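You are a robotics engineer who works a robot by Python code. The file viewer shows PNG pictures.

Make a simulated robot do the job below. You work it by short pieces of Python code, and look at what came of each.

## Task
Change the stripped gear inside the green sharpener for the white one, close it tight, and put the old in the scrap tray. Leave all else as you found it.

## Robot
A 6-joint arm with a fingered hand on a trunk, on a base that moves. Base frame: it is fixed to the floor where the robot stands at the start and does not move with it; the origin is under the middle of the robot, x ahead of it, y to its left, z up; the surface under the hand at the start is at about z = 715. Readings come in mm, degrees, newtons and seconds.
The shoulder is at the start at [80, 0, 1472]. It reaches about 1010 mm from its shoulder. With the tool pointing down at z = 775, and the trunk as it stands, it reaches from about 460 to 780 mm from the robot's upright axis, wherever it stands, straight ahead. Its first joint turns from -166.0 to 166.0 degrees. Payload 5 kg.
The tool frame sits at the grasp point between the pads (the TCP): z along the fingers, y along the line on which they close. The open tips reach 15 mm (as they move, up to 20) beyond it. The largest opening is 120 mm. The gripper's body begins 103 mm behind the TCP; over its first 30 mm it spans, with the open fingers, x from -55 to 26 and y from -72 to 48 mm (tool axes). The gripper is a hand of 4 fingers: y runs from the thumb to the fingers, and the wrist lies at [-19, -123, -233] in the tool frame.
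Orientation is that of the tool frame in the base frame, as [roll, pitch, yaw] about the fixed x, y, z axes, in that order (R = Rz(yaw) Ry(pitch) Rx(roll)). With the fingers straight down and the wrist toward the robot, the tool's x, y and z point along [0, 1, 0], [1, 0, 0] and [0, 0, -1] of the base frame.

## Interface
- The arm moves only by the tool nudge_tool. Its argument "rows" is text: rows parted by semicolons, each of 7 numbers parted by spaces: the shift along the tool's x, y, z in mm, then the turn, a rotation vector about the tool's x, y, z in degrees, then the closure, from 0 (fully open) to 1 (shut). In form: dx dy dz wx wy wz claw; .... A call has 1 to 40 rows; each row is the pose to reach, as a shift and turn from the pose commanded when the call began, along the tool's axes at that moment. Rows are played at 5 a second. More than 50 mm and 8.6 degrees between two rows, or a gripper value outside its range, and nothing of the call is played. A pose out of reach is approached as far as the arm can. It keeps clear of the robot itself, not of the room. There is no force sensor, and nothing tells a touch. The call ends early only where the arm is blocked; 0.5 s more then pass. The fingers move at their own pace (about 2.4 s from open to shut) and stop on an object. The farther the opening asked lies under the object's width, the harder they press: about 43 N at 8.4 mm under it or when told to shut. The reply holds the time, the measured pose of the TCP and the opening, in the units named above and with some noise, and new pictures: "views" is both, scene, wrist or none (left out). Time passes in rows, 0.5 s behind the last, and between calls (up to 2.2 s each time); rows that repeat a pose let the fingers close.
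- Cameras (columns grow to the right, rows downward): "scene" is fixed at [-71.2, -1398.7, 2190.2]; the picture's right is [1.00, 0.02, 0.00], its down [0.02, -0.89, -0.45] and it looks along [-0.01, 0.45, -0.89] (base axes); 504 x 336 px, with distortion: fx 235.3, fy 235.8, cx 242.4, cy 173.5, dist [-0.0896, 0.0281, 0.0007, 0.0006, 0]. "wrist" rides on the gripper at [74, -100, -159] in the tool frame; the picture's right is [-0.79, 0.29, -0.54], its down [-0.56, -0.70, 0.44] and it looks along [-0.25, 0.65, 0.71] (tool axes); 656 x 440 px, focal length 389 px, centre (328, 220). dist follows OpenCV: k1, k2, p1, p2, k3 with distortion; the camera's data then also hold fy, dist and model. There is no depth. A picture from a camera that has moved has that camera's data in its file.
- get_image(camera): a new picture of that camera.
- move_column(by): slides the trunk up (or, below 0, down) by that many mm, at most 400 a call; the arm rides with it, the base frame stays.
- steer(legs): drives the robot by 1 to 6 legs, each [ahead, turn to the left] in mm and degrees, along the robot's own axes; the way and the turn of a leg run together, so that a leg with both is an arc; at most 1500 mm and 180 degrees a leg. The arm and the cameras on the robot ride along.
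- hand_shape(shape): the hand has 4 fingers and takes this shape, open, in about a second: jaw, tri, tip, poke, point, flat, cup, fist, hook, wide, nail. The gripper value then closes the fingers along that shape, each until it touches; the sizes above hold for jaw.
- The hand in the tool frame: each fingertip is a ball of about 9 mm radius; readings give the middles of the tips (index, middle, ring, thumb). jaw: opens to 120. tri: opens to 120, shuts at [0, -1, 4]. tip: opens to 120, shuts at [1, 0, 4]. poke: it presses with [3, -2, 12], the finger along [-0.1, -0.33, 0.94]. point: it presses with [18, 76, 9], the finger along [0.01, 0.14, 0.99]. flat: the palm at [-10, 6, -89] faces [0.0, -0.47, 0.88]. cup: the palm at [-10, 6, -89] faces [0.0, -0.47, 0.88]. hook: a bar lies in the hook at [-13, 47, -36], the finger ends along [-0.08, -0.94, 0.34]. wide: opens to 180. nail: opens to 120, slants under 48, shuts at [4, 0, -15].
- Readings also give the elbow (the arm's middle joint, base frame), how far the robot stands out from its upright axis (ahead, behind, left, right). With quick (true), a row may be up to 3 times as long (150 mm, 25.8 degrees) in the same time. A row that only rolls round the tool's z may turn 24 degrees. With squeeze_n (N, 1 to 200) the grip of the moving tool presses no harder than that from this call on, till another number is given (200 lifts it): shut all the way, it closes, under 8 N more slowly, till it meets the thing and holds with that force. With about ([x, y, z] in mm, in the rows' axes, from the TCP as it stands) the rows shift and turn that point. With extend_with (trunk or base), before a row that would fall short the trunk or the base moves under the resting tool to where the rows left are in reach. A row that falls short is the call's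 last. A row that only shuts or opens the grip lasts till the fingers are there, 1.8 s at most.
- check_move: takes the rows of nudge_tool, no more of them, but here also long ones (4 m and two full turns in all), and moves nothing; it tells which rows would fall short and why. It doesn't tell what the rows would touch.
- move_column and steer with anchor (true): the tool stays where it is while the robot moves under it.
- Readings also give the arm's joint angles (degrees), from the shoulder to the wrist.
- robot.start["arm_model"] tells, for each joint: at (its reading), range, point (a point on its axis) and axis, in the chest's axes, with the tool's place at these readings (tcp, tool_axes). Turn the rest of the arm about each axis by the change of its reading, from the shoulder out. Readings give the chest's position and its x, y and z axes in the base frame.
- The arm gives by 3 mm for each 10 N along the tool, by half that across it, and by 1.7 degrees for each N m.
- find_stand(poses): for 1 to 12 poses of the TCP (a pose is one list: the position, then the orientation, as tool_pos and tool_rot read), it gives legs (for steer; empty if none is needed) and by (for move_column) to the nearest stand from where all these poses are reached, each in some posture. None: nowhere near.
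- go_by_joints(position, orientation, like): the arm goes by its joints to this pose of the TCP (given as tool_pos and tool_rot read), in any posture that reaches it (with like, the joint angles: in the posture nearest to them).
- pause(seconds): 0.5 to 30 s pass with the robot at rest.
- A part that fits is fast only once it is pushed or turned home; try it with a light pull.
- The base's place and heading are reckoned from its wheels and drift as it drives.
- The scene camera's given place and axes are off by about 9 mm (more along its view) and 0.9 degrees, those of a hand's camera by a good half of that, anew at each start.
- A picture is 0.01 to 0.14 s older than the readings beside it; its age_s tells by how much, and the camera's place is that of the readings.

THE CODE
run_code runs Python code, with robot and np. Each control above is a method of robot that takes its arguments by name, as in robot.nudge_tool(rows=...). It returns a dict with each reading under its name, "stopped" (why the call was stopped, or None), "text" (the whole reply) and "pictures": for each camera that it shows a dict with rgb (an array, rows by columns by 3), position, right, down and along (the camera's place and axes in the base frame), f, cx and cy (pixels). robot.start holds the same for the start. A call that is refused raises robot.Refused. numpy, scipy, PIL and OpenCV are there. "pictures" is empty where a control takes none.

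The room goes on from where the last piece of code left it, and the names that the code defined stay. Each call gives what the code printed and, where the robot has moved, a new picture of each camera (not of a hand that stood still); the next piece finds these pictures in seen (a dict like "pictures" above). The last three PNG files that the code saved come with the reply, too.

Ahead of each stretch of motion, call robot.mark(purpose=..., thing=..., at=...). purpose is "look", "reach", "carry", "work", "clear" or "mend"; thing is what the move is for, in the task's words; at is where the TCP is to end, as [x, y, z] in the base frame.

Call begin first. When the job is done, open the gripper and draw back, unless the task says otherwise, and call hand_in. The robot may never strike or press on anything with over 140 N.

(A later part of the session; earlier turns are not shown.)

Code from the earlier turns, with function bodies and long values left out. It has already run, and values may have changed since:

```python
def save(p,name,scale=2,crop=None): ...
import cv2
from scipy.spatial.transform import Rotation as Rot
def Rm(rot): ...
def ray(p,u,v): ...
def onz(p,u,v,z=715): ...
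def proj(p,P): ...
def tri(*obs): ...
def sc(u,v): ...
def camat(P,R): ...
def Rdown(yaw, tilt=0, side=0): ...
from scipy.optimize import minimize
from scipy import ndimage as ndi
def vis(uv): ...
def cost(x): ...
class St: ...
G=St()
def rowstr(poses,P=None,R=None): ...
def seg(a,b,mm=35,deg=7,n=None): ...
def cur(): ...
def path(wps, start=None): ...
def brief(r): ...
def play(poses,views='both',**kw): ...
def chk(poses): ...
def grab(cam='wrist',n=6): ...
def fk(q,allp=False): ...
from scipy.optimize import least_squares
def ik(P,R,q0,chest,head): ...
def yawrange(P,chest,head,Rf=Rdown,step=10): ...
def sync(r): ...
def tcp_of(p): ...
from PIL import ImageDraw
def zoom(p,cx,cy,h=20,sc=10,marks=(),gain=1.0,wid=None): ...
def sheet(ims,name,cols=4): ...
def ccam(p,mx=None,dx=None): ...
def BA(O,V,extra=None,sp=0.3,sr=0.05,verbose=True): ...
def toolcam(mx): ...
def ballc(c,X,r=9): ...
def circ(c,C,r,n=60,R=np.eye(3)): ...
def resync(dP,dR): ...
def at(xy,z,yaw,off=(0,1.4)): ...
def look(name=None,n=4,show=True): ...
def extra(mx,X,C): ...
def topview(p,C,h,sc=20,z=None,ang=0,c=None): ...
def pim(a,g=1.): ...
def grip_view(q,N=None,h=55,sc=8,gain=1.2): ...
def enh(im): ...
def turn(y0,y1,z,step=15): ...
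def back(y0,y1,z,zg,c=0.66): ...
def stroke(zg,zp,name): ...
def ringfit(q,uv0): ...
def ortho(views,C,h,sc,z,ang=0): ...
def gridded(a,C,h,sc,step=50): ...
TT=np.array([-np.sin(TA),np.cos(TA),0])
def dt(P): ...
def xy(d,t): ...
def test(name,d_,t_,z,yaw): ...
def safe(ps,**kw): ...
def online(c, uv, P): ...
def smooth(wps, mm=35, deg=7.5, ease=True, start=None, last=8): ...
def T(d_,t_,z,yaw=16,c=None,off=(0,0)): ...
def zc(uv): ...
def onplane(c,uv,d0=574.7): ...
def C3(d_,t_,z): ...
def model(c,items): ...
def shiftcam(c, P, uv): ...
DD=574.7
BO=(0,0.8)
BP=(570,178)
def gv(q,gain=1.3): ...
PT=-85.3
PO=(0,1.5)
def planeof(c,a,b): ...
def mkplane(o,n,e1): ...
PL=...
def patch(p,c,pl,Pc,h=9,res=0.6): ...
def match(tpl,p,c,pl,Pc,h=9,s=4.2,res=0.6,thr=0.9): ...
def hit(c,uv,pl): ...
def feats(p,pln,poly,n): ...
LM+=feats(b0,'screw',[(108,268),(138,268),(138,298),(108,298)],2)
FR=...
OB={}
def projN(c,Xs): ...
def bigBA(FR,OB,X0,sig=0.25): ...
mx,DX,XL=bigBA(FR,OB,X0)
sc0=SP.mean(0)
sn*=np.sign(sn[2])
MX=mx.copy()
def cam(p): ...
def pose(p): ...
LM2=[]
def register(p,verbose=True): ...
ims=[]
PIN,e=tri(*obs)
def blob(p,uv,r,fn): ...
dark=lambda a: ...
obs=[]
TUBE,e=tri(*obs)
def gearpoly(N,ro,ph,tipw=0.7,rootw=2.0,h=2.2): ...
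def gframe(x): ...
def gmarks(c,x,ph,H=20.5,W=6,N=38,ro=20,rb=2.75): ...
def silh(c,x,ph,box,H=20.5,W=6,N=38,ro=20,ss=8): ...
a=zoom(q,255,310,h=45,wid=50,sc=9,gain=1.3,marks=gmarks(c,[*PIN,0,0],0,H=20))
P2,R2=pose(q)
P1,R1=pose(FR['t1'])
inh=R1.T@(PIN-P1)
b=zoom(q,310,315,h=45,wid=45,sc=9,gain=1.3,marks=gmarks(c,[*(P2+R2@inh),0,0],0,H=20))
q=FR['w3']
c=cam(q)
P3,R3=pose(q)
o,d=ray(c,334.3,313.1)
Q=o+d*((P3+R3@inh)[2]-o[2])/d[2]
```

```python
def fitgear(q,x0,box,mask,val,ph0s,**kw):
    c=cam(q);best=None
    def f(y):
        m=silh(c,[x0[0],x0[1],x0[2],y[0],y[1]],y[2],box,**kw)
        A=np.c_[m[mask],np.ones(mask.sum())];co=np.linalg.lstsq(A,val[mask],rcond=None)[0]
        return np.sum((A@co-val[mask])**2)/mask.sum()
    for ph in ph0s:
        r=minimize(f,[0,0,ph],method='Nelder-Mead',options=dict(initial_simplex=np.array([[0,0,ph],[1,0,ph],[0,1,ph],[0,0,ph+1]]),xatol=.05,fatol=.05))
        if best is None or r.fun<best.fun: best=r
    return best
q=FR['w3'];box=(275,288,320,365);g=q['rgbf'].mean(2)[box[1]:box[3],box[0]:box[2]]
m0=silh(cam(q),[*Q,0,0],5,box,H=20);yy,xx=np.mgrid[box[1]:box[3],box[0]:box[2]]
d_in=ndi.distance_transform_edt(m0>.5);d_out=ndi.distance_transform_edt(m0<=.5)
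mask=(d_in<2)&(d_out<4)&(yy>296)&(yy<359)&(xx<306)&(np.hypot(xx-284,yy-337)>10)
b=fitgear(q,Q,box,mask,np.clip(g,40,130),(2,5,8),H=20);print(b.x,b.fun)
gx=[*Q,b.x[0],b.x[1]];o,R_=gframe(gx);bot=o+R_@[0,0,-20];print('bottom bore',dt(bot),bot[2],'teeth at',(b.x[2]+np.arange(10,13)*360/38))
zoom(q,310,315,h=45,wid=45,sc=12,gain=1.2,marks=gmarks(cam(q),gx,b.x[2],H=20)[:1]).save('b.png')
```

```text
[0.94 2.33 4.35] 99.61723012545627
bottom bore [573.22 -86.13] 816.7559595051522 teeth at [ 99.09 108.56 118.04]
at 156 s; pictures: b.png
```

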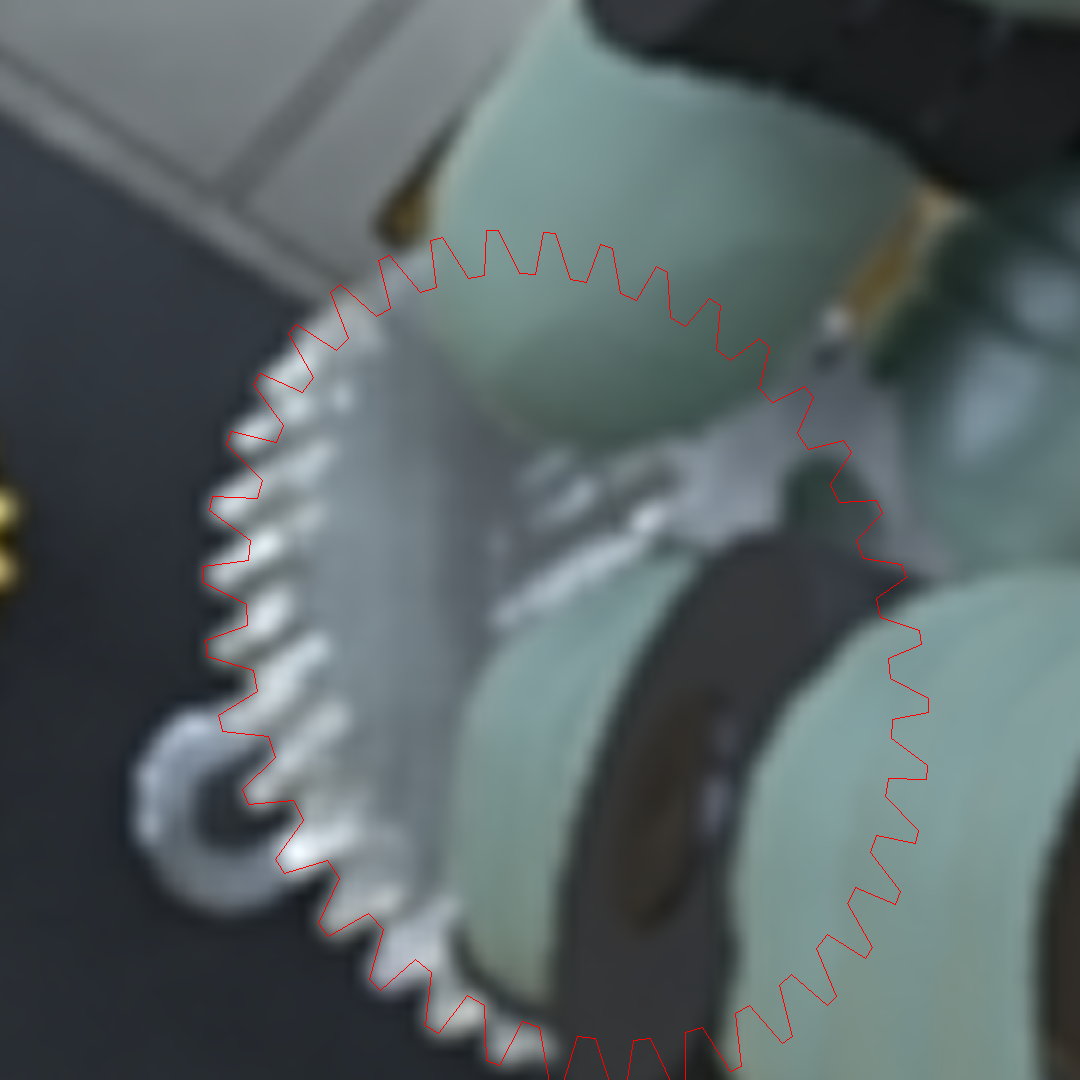

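```python
def about(P,R,pivot,rv,shift):
    Q_=Rot.from_rotvec(rv,degrees=True).as_matrix();return pivot+Q_@(P-pivot)+shift,Q_@R
tgt=C3(574.2,-86.3,bot[2]);off=G.P-P3
Pn,Rn=about(G.P,G.R,bot+off,[-0.7,-1.8,-2.2],tgt-bot-np.array([*xy(0.15,0),0]))
WP,WR=Pn.copy(),Rn.copy()
def wz(dz,yaw=0,c=1.0):
    P_,R_=about(WP,WR,tgt+off,[0,0,yaw],np.array([0,0,-dz]));return (P_,R_,c)
r=safe([wz(5),wz(10),wz(13),wz(16),wz(19),wz(21)]);p=look('w4',10);register(p)
P4,R4=pose(p)
def carry(gx,ph,Pa,Ra,Pb,Rb):
    o,Rg=gframe(gx);Q_=Rb@Ra.T;o2=Pb+Q_@(o-Pa);Rg2=Q_@Rg;z=Rg2[:,2]
    return [*o2,np.degrees(-z[1]),np.degrees(z[0])],ph+np.degrees(np.arctan2(Rg2[1,0],Rg2[0,0]))
g4,ph4=carry(gx,b.x[2],P3,R3,P4,R4);print(dt(np.array(g4[:3])),g4[2:],ph4)
zoom(p,305,315,h=45,wid=60,sc=12,gain=1.2,marks=gmarks(cam(p),g4,ph4,H=20)[::2]).save('b.png')
```

```text
{'time_s': 158.1, 'tool_pos': [574.3, 77.2, 814.1], 'tool_rot': [178.7, 0.8, 103.6], 'opening': 5.7, 'joint angles': [100.8, 2.8, 0.0, 101.2, 29.1, -78.9, -50.8], 'fingertips': [[11.0, 7.9, 3.8], [-12.5, 11.0, 4.3], [-34.2, -5.8, -77.5], [-1.4, -13.9, 3.4]], 'stopped': None}
  err [-0.49  0.9   1.11] [ 0.27  0.33 -0.19]
true tcp [575.23  77.02 813.86] dP [0.44 0.72 0.87] dR [ 0.37  0.34 -0.13]
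reg n 60 tcp [573.02 -84.55] 813.34 minus cmd [-0.53  0.55] 0.35 [ 0.41  0.3  -0.14]
[573.11 -85.76] [np.float64(814.2428350327272), np.float64(0.15656069042902243), np.float64(0.6179245608357655)] 1.6909056665763798
at 158 s; pictures: scene, wrist, b.png
```

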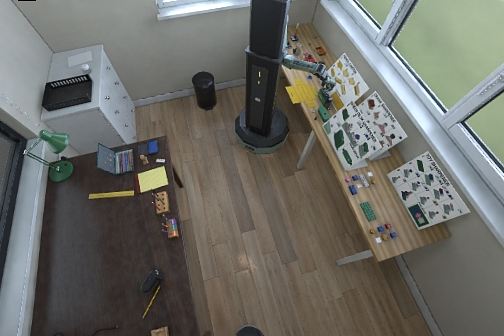

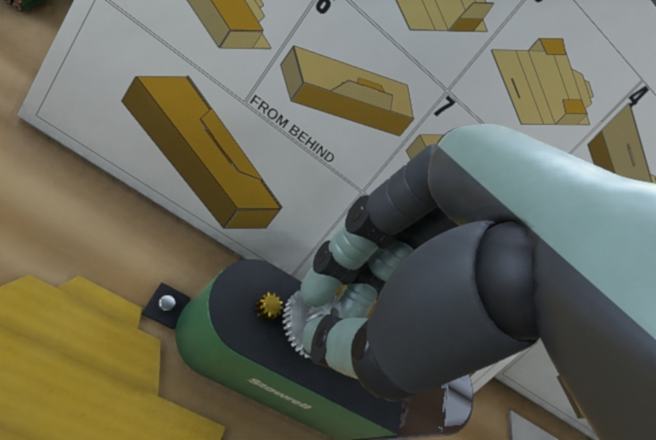

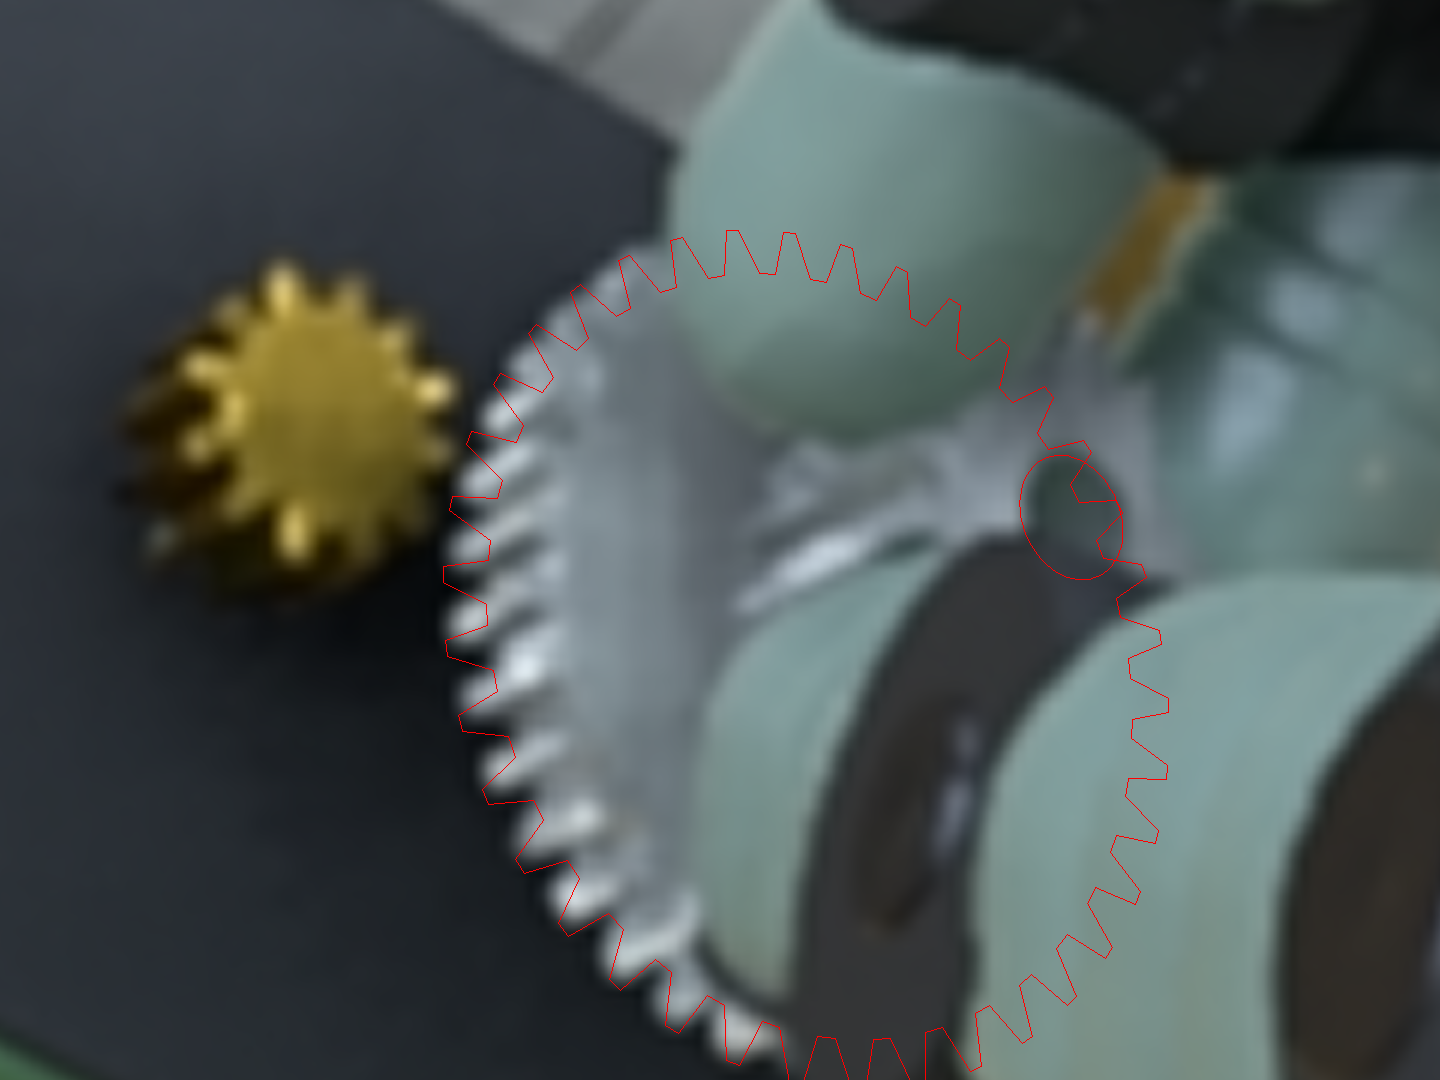

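```python
q=p;box=(275,288,320,365);g=q['rgbf'].mean(2)[box[1]:box[3],box[0]:box[2]]
m0=silh(cam(q),g4,ph4,box,H=20);d_in=ndi.distance_transform_edt(m0>.5);d_out=ndi.distance_transform_edt(m0<=.5)
mask=(d_in<2)&(d_out<3)&(yy>292)&(yy<359)&(xx<306)
b4=fitgear(q,g4[:3],box,mask,np.clip(g,40,130),(-2,1,4),H=20);print(b4.x,b4.fun)
gx4=[*g4[:3],b4.x[0],b4.x[1]];o,R_=gframe(gx4);bo=o+R_@[0,0,-20];print('bottom bore',dt(bo),bo[2],'teeth at',(b4.x[2]+np.arange(10,13)*360/38))
a=pim(topview(q,C3(574.3,-68,bo[2]),12,30,ang=16,c=cam(q)),1.2);b_=pim(topview(q,C3(574.3,-68,786.5),12,30,ang=16,c=cam(q)),1.2)
for im in (a,b_):
    d=ImageDraw.Draw(im);d.line([0,360,720,360],fill='red')
sheet([a,b_],'a.png')
```

```text
[-1.   -1.53 -1.  ] 106.38359898641723
bottom bore [573.53 -86.24] 794.2529865094322 teeth at [ 93.73 103.21 112.68]
at 158 s; pictures: a.png
```

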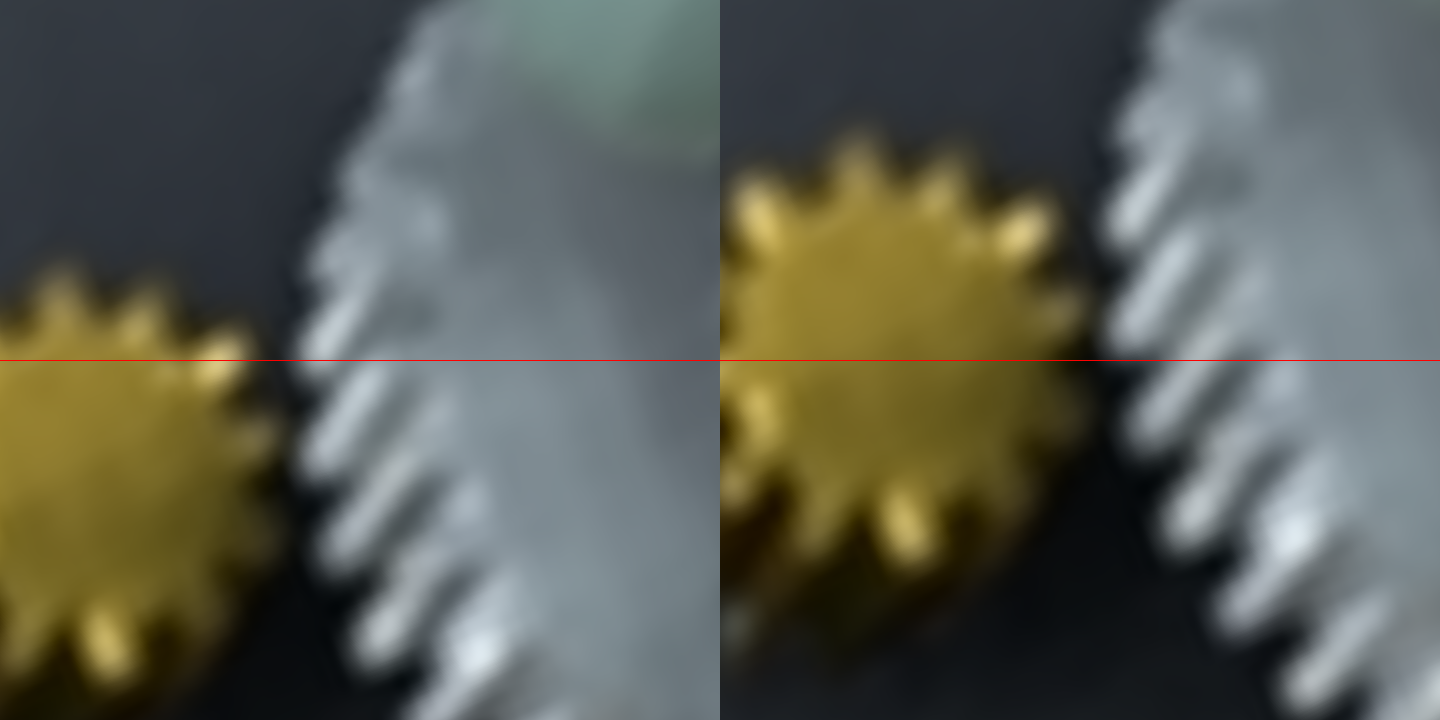

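```python
WP=WP+np.array([*xy(0.8,-0.3),0])
r=safe([wz(d) for d in (24,27,29.5,32,34,36,37)]);p=look('w5',10);register(p)
P5,R5=pose(p);g5,ph5=carry(gx4,b4.x[2],P4,R4,P5,R5);print(dt(np.array(g5[:3])),g5[2:],ph5)
sheet([zoom(q,305,308,h=40,wid=45,sc=9,gain=1.3,marks=[circ(cam(q),PIN,2.75)]) for q in (FR['t1'],p)],'b.png')
```

```text
{'time_s': 160.0, 'tool_pos': [576.0, 76.3, 800.1], 'tool_rot': [178.7, 0.8, 103.6], 'opening': 6.6, 'joint angles': [100.7, 2.8, 0.0, 98.9, 29.2, -76.7, -51.8], 'fingertips': [[11.0, 7.9, 3.8], [-12.5, 11.0, 4.3], [-34.2, -5.8, -77.5], [-1.4, -13.9, 3.4]], 'stopped': None}
  err [0.36 0.07 3.11] [ 0.27  0.33 -0.19]
true tcp [575.01  76.66 800.29] dP [-0.63  0.43  3.3 ] dR [ 0.36  0.32 -0.19]
reg n 55 tcp [574.2  -84.93] 799.07 minus cmd [-0.15  0.47] 2.08 [ 0.41  0.3  -0.15]
[574.29 -86.14] [np.float64(799.970273996655), np.float64(-1.0010222058334497), np.float64(-1.5221775765887495)] -1.0041196564862913
at 160 s; pictures: scene, wrist, b.png
```

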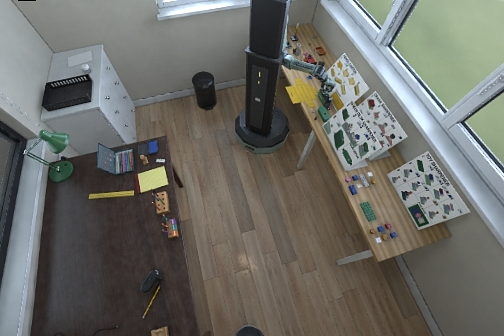

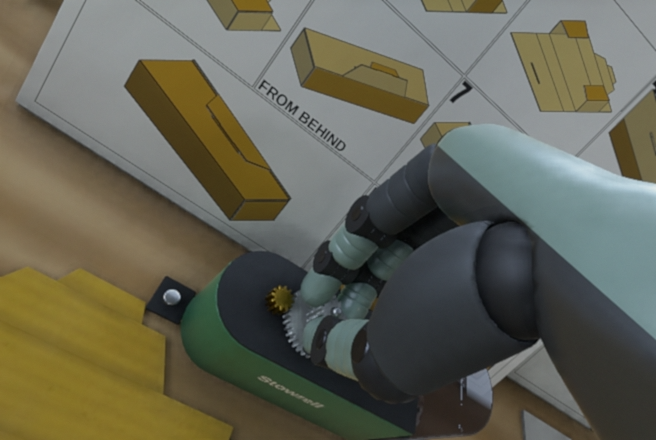

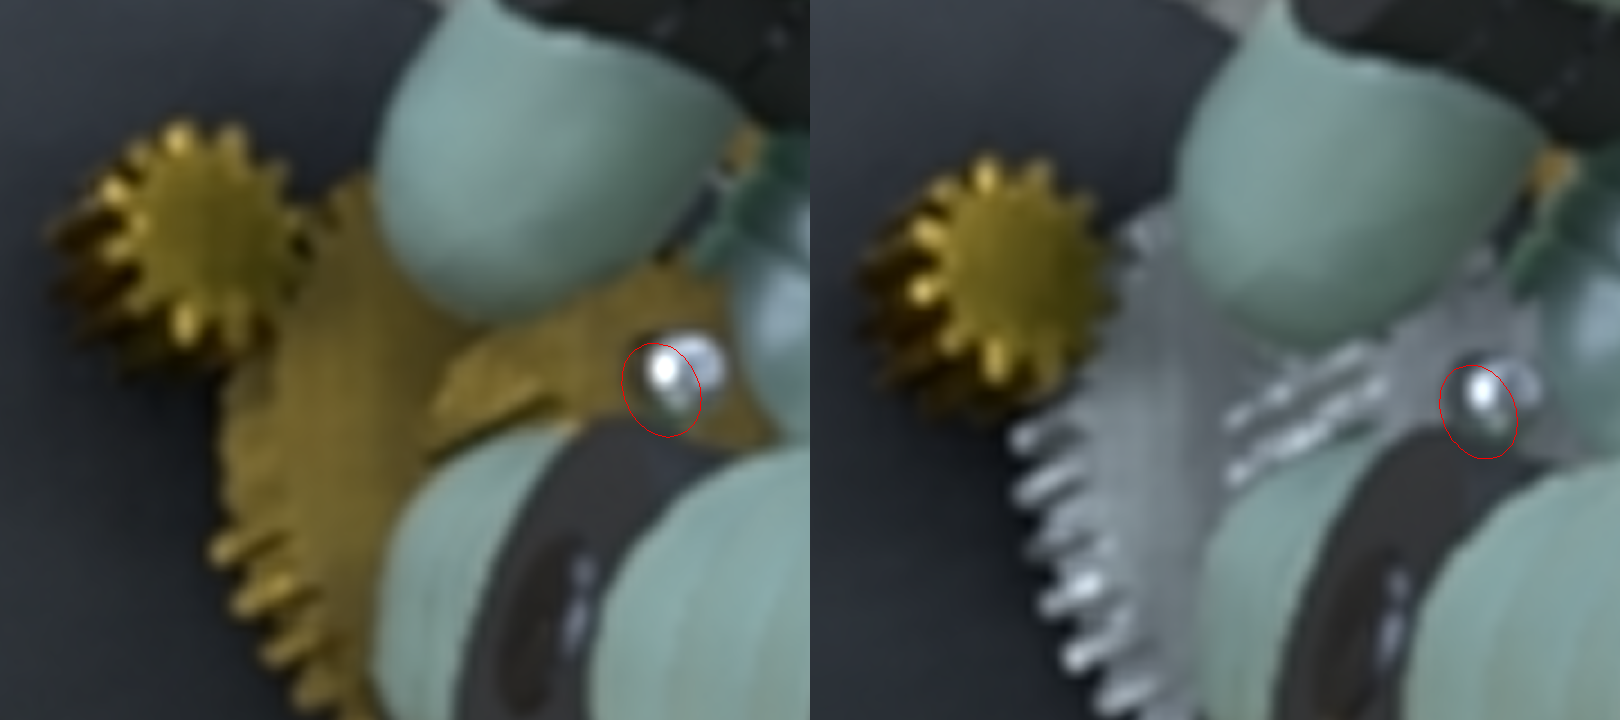

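```python
robot.mark(purpose='clear',thing='white gear',at=[*xy(DD,PT),830])
r=safe([wz(37,0,0.80),wz(30,0,0.78),wz(18,0,0.76),T(DD,PT+3,832,16,0.74,PO)]);p=look('w6',12);register(p)
zoom(p,290,320,h=45,wid=60,sc=12,gain=1.2,marks=gmarks(cam(p),[*PIN,0,0],2,H=20)[1:]).save('b.png')
pim(topview(p,C3(574.3,-86.3,PIN[2]),14,30,ang=16,c=cam(p)),1.2).save('a.png')
```

```text
{'time_s': 162.3, 'tool_pos': [574.2, 80.6, 831.6], 'tool_rot': [-180.0, -0.2, 106.0], 'opening': 32.7, 'joint angles': [100.6, 4.5, 0.0, 102.8, 29.1, -84.1, -50.3], 'fingertips': [[11.6, 24.6, 4.7], [-12.8, 25.1, 4.4], [-32.4, -9.2, -64.9], [0.2, -25.9, 3.1]], 'stopped': None}
  err [ 0.52  1.72 -0.4 ] [ 0.19  0.06 -0.  ]
true tcp [573.42  80.22 831.69] dP [-0.26  1.33 -0.31] dR [ 0.27  0.1  -0.03]
reg n 50 tcp [573.45 -81.18] 831.14 minus cmd [0.25 1.12] -0.86 [0.33 0.03 0.02]
at 162 s; pictures: scene, wrist, b.png, a.png
```

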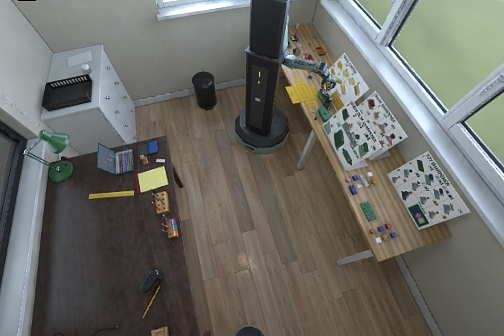

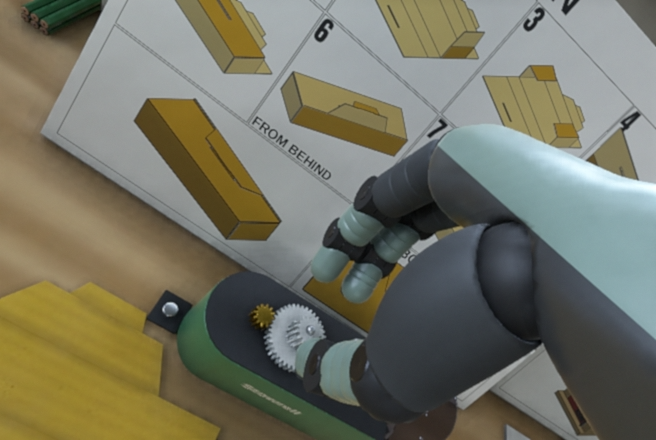

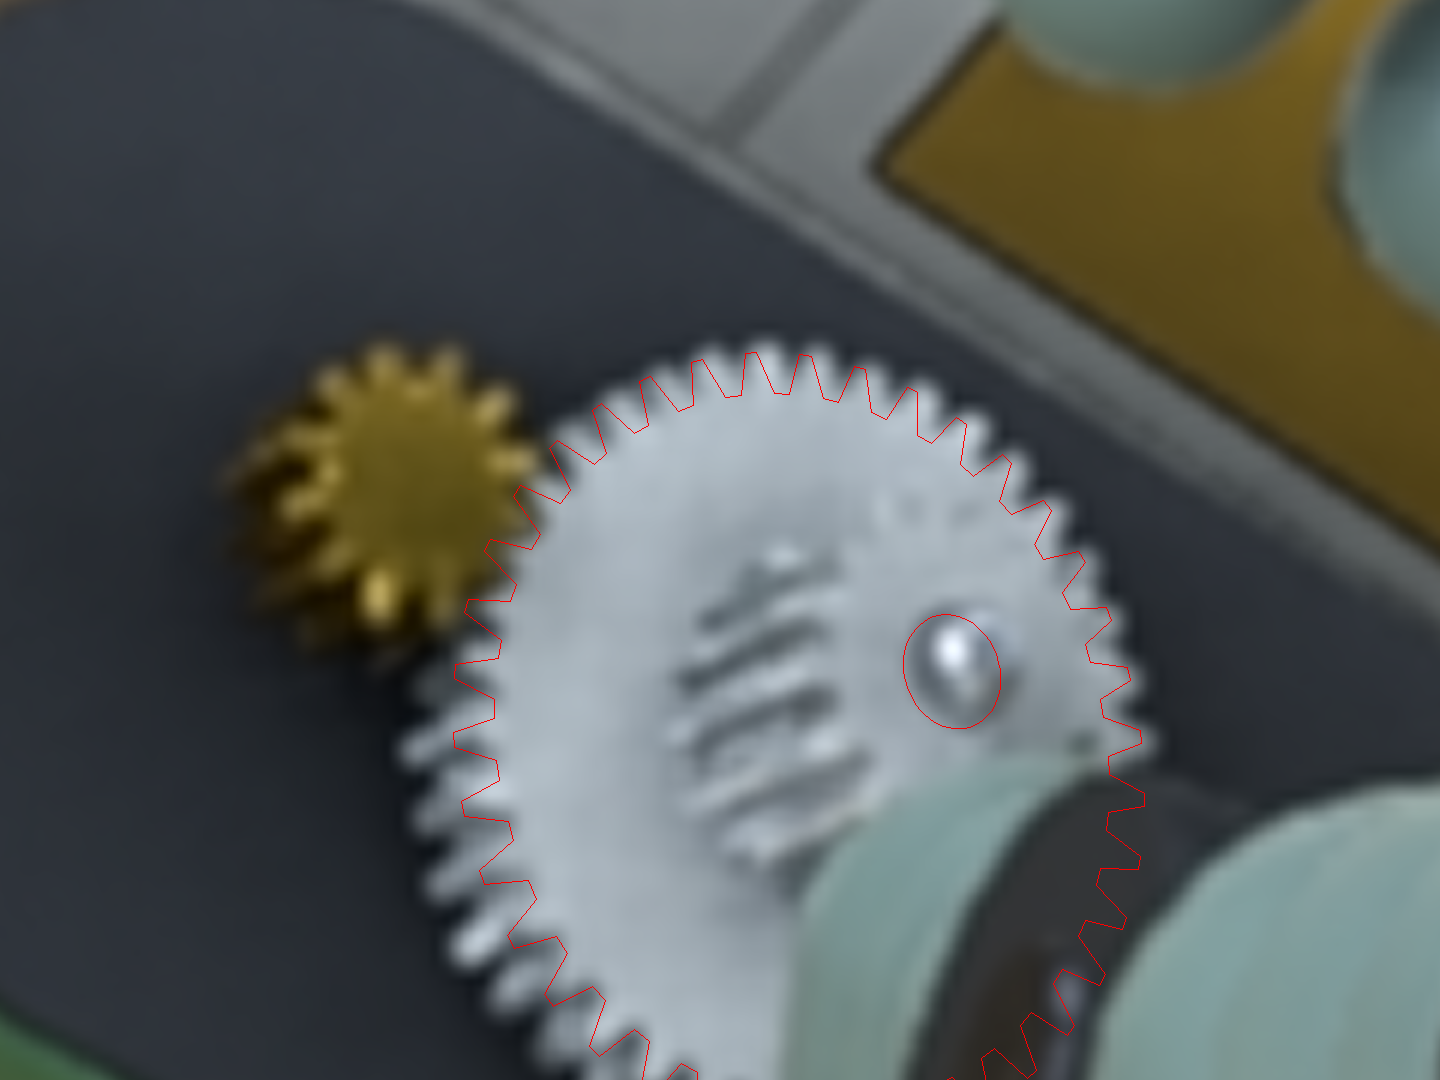

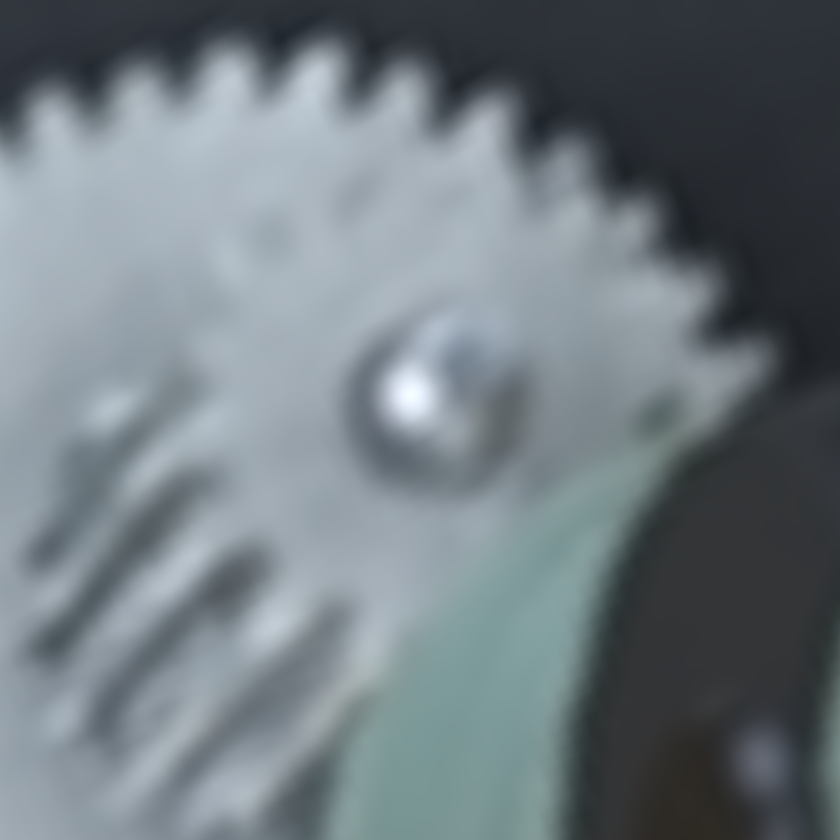

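```python
def fitz(q,angs,N=38,ro=20,C=None,H=20,W=6,lo=40,hi=130,ch=None,z0=0):
    C=PIN if C is None else C
    c=cam(q);u=proj(c,C-[0,0,H-W/2]).astype(int);box=(u[0]-55,u[1]-55,u[0]+55,min(440,u[1]+55))
    a=q['rgbf'][box[1]:box[3],box[0]:box[2]];g=a.mean(2) if ch is None else ch(a)
    m0=silh(c,[*C,0,0],0,box,H=H,W=W,N=N,ro=ro);di=ndi.distance_transform_edt(m0>.5);do=ndi.distance_transform_edt(m0<=.5)
    yy,xx=np.mgrid[box[1]:box[3],box[0]:box[2]];an=np.degrees(np.arctan2(-(yy-u[1]),xx-u[0]))%360
    mask=(di<3)&(do<3.5)&np.any([(an>a0)&(an<a1) for a0,a1 in angs],0);val=np.clip(g,lo,hi)[mask]
    def f(y):
        m=silh(c,[C[0],C[1],C[2]+y[0],0,0],y[2],box,H=H,W=W,N=N,ro=ro+y[1])[mask]
        A=np.c_[m,np.ones(len(m))];return np.mean((A@np.linalg.lstsq(A,val,rcond=None)[0]-val)**2)
    rs=[minimize(f,[z0,0,ph],method='Nelder-Mead',options=dict(initial_simplex=np.array([[z0,0,ph],[z0+1,0,ph],[z0,.3,ph],[z0,0,ph+1]]),xatol=.03,fatol=.05)) for ph in np.arange(3)*120/N]
    r=min(rs,key=lambda r:r.fun);return r.x,r.fun
print('white',fitz(G.pics['w6'],[(5,120),(180,250)],lo=30,hi=180))
for k in ('t0','b0','b1','b3'): print(k,fitz(FR[k],[(85,125),(200,255)],ch=lambda a:a[...,0]-a[...,2],lo=-15,hi=80))
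sheet([pim(topview(q,C3(574.3,-86.3,PIN[2]),8,30,ang=16,c=cam(q)),1.3) for q in (FR['t0'],FR['t1'],G.pics['w5'],G.pics['w6'])],'a.png')
```

```text
white (array([1.6 , 0.04, 0.42]), np.float64(249.89709445636564))
t0 (array([0.28, 0.15, 4.85]), np.float64(71.76606144262136))
b0 (array([0.39, 0.12, 4.67]), np.float64(76.22749176309911))
b1 (array([0.42, 0.17, 4.48]), np.float64(82.67657512023246))
b3 (array([0.37, 0.08, 4.8 ]), np.float64(60.82807754556499))
at 162 s; pictures: a.png
```

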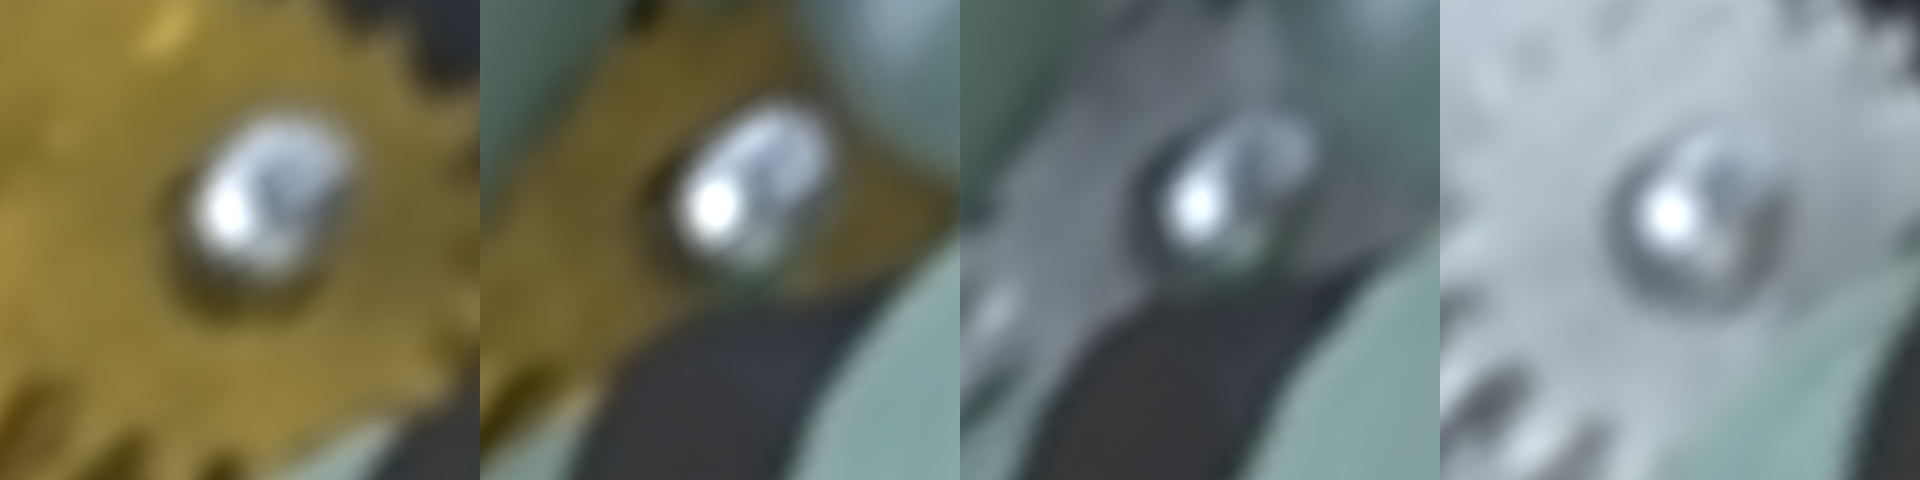

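```python
robot.mark(purpose='work',thing='white gear (press home)',at=[*xy(574.2,-86),798])
PQ=(574.4,-85.8)
r=safe([T(*PQ,z,16,c,PO) for z,c in ((822,0.80),(811,0.85),(803,0.85),(798,0.85),(795,0.85),(793,0.85))]);p=look('w7',10);register(p)
robot.mark(purpose='clear',thing='white gear',at=[*xy(DD,PT),832])
r=safe([T(*PQ,z,16,c,PO) for z,c in ((799,0.85),(804,0.80),(816,0.76))]+[T(DD,PT+3,832,16,0.74,PO)]);p=look('w8',12);register(p)
print('white',fitz(p,[(5,120),(180,250)],lo=30,hi=180))
sheet([pim(topview(q,C3(574.3,-86.3,PIN[2]),8,24,ang=16,c=cam(q)),1.3) for q in (FR['t0'],G.pics['w6'],G.pics['w7'],p)],'a.png')
```

```text
{'time_s': 164.0, 'tool_pos': [573.9, 75.6, 797.0], 'tool_rot': [179.8, -0.2, 105.9], 'opening': 16.3, 'joint angles': [101.2, 4.2, 0.0, 97.1, 29.9, -79.0, -53.8], 'fingertips': [[10.9, 16.3, 4.6], [-10.9, 15.9, 4.1], [-33.6, -8.3, -65.2], [-0.3, -19.0, 3.9]], 'stopped': None}
  err [-0.46  0.16  4.  ] [ 0.25 -0.14 -0.1 ]
true tcp [574.79  74.4  796.96] dP [ 0.44 -1.03  3.96] dR [ 0.2  -0.2   0.01]
reg n 43 tcp [572.69 -85.97] 796.81 minus cmd [-0.21 -0.17] 3.81 [ 0.3  -0.19 -0.03]
{'time_s': 165.3, 'tool_pos': [574.3, 79.0, 832.2], 'tool_rot': [-179.9, -0.2, 105.9], 'opening': 29.8, 'joint angles': [100.6, 4.4, 0.0, 103.1, 29.1, -84.3, -50.2], 'fingertips': [[13.1, 24.8, 5.5], [-10.7, 24.9, 5.2], [-33.6, -8.3, -65.2], [0.7, -26.1, 4.1]], 'stopped': None}
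  err [0.62 0.12 0.2 ] [ 0.16  0.15 -0.1 ]
true tcp [573.77  79.84 832.9 ] dP [0.09 0.95 0.9 ] dR [ 0.19  0.08 -0.05]
reg n 49 tcp [573.   -80.61] 832.91 minus cmd [-0.2   1.69] 0.91 [ 0.3   0.02 -0.02]
white (array([ 0.46,  0.11, 10.7 ]), np.float64(233.1076798531409))
at 165 s; pictures: scene, wrist, a.png
```

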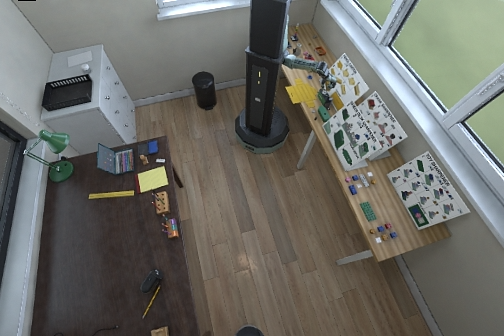

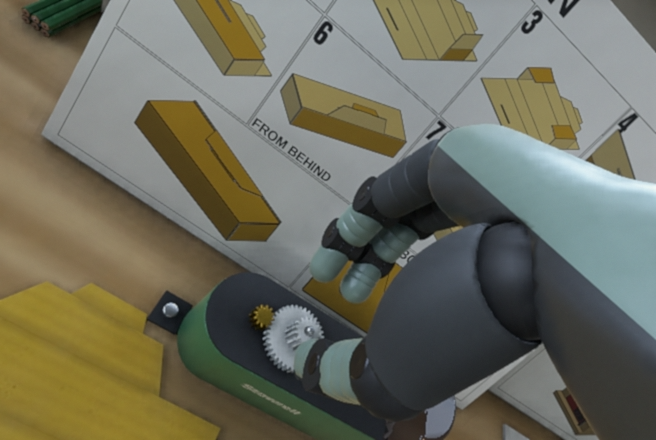

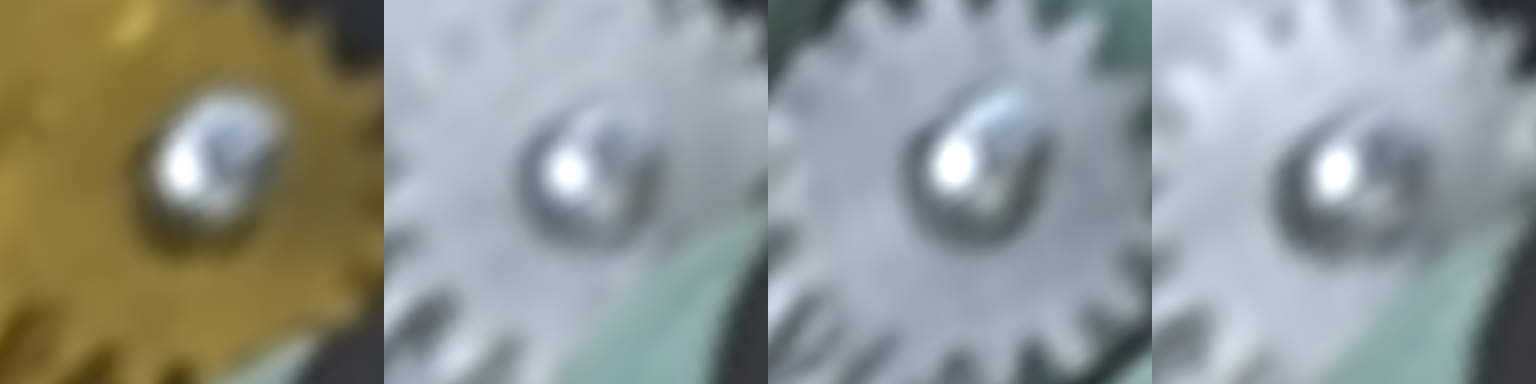

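```python
ims=[]
for q in (G.pics['w7'],G.pics['w8']):
    a=topview(q,C3(574.2,-86.3,PIN[2]+.3),13,30,ang=16,c=cam(q));im=pim((a-a.mean())*2.2+150);d=ImageDraw.Draw(im)
    d.ellipse([390-270,390-270,390+270,390+270],outline='red');d.line([0,390,780,390],fill='red');d.line([390,0,390,780],fill='red');ims.append(im)
    g=a.mean(2);th=np.radians(np.arange(0,360,1.));prof=np.mean([ndi.map_coordinates(g,[390-r_*30*np.sin(th),390+r_*30*np.cos(th)],order=1) for r_ in (7.4,7.8,8.2)],0)
    for a0,a1 in ((20,170),(0,90),(90,180),(170,260)):
        w=np.zeros(360);w[a0:a1]=np.hanning(a1-a0);pr=prof-ndi.gaussian_filter1d(prof,12,mode='wrap')
        print((a0,a1),[(N,round(abs((w*pr*np.exp(1j*N*th)).sum())),round(np.degrees(np.angle((w*pr*np.exp(1j*N*th)).sum()))/N,1)) for N in (14,15,16,17,18)])
sheet(ims,'a.png')
```

```text
(20, 170) [(14, 634, np.float64(-5.3)), (15, 853, np.float64(1.3)), (16, 979, np.float64(6.9)), (17, 958, np.float64(-9.4)), (18, 795, np.float64(-3.8))]
(0, 90) [(14, 437, np.float64(2.4)), (15, 491, np.float64(5.4)), (16, 511, np.float64(8.1)), (17, 496, np.float64(10.4)), (18, 448, np.float64(-7.5))]
(90, 180) [(14, 226, np.float64(-11.0)), (15, 285, np.float64(-1.9)), (16, 322, np.float64(6.2)), (17, 330, np.float64(-7.8)), (18, 307, np.float64(-0.3))]
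(170, 260) [(14, 347, np.float64(1.3)), (15, 372, np.float64(-9.0)), (16, 373, np.float64(4.6)), (17, 351, np.float64(-4.6)), (18, 311, np.float64(7.2))]
(20, 170) [(14, 409, np.float64(-1.4)), (15, 517, np.float64(5.1)), (16, 541, np.float64(10.9)), (17, 484, np.float64(-5.1)), (18, 375, np.float64(0.8))]
(0, 90) [(14, 159, np.float64(-1.5)), (15, 99, np.float64(2.1)), (16, 45, np.float64(6.2)), (17, 29, np.float64(-7.7)), (18, 56, np.float64(-2.6))]
(90, 180) [(14, 304, np.float64(-6.2)), (15, 334, np.float64(3.1)), (16, 337, np.float64(-11.2)), (17, 312, np.float64(-2.7)), (18, 264, np.float64(4.9))]
(170, 260) [(14, 349, np.float64(4.2)), (15, 388, np.float64(-5.7)), (16, 402, np.float64(8.2)), (17, 387, np.float64(-0.8)), (18, 347, np.float64(-8.8))]
at 165 s; pictures: a.png
```

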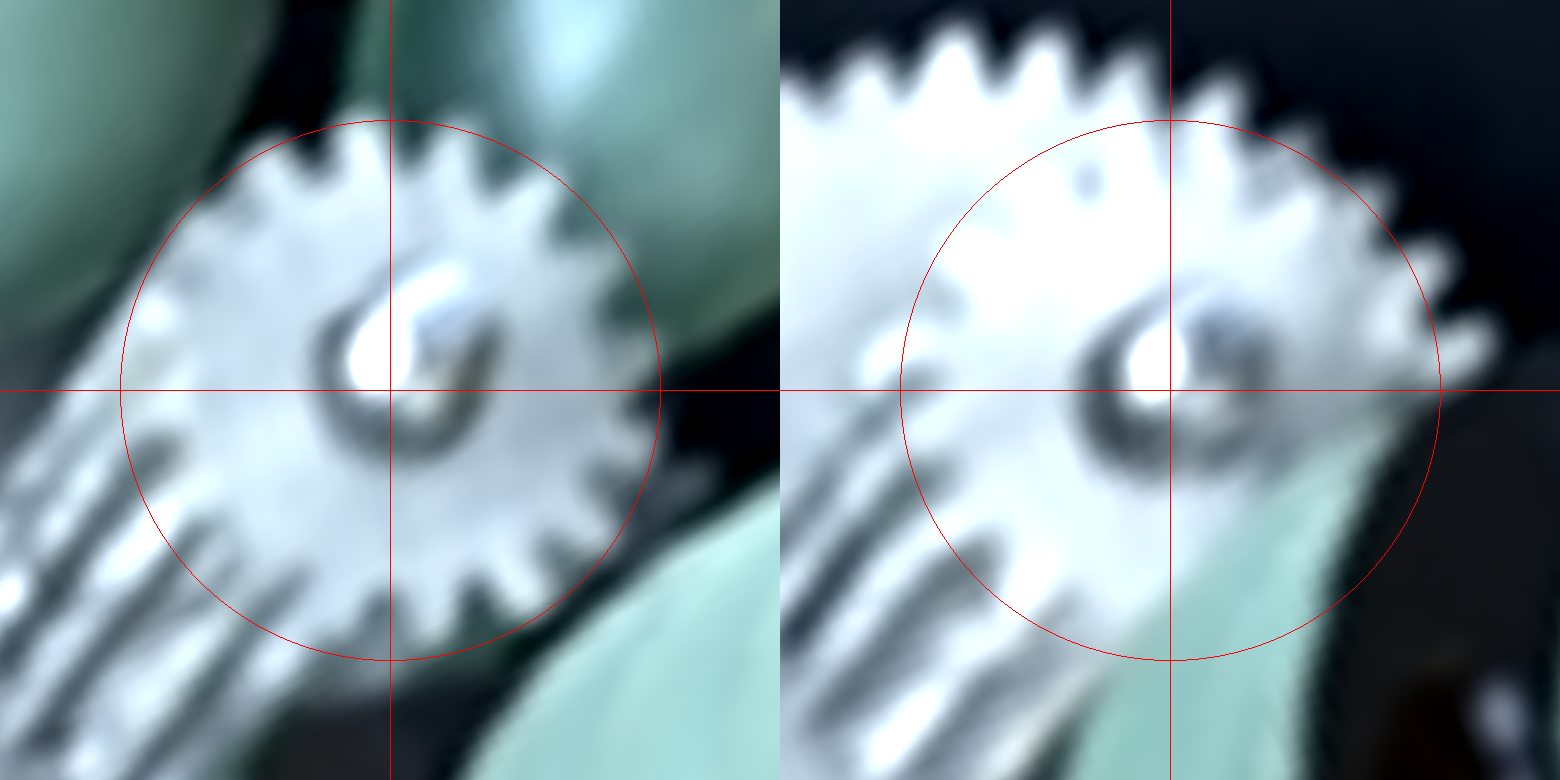

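```python
robot.mark(purpose='reach',thing='blue gear',at=[*xy(*BP),735])
ps=smooth([T(572,20,845,16,0.74),T(570,170,825,16,0.74),T(*BP,790,16,0.74,BO),T(*BP,756,16,0.74,BO)],mm=35)
r=safe(ps);p=look('b7',10)
c=cam(p);cb=cam(G.pics['b6'])
# where the blue gear lay when it was released
Bc=onz(cb,245+406/7,265+436/7,718+17);print('blue at',dt(Bc))
zoom(p,305,320,h=50,wid=60,sc=10,gain=1.3,marks=[circ(c,Bc,7.7),circ(c,Bc,12),circ(c,Bc-[0,0,12],23)]).save('a.png')
```

```text
{'time_s': 167.9, 'tool_pos': [497.8, 327.2, 760.4], 'tool_rot': [-179.9, -0.2, 105.9], 'opening': 29.8, 'joint angles': [63.1, -19.0, 0.0, 113.2, 11.3, -58.9, -18.6], 'fingertips': [[13.1, 24.8, 5.5], [-10.7, 24.9, 5.2], [-33.6, -8.3, -65.2], [0.7, -26.1, 4.1]], 'stopped': None}
  err [-0.29 -0.8   4.4 ] [ 0.16  0.15 -0.1 ]
true tcp [497.61 328.34 759.3 ] dP [-0.48  0.34  3.3 ] dR [ 0.33  0.03 -0.05]
blue at [569.25 176.64]
at 168 s; pictures: scene, wrist, a.png
```

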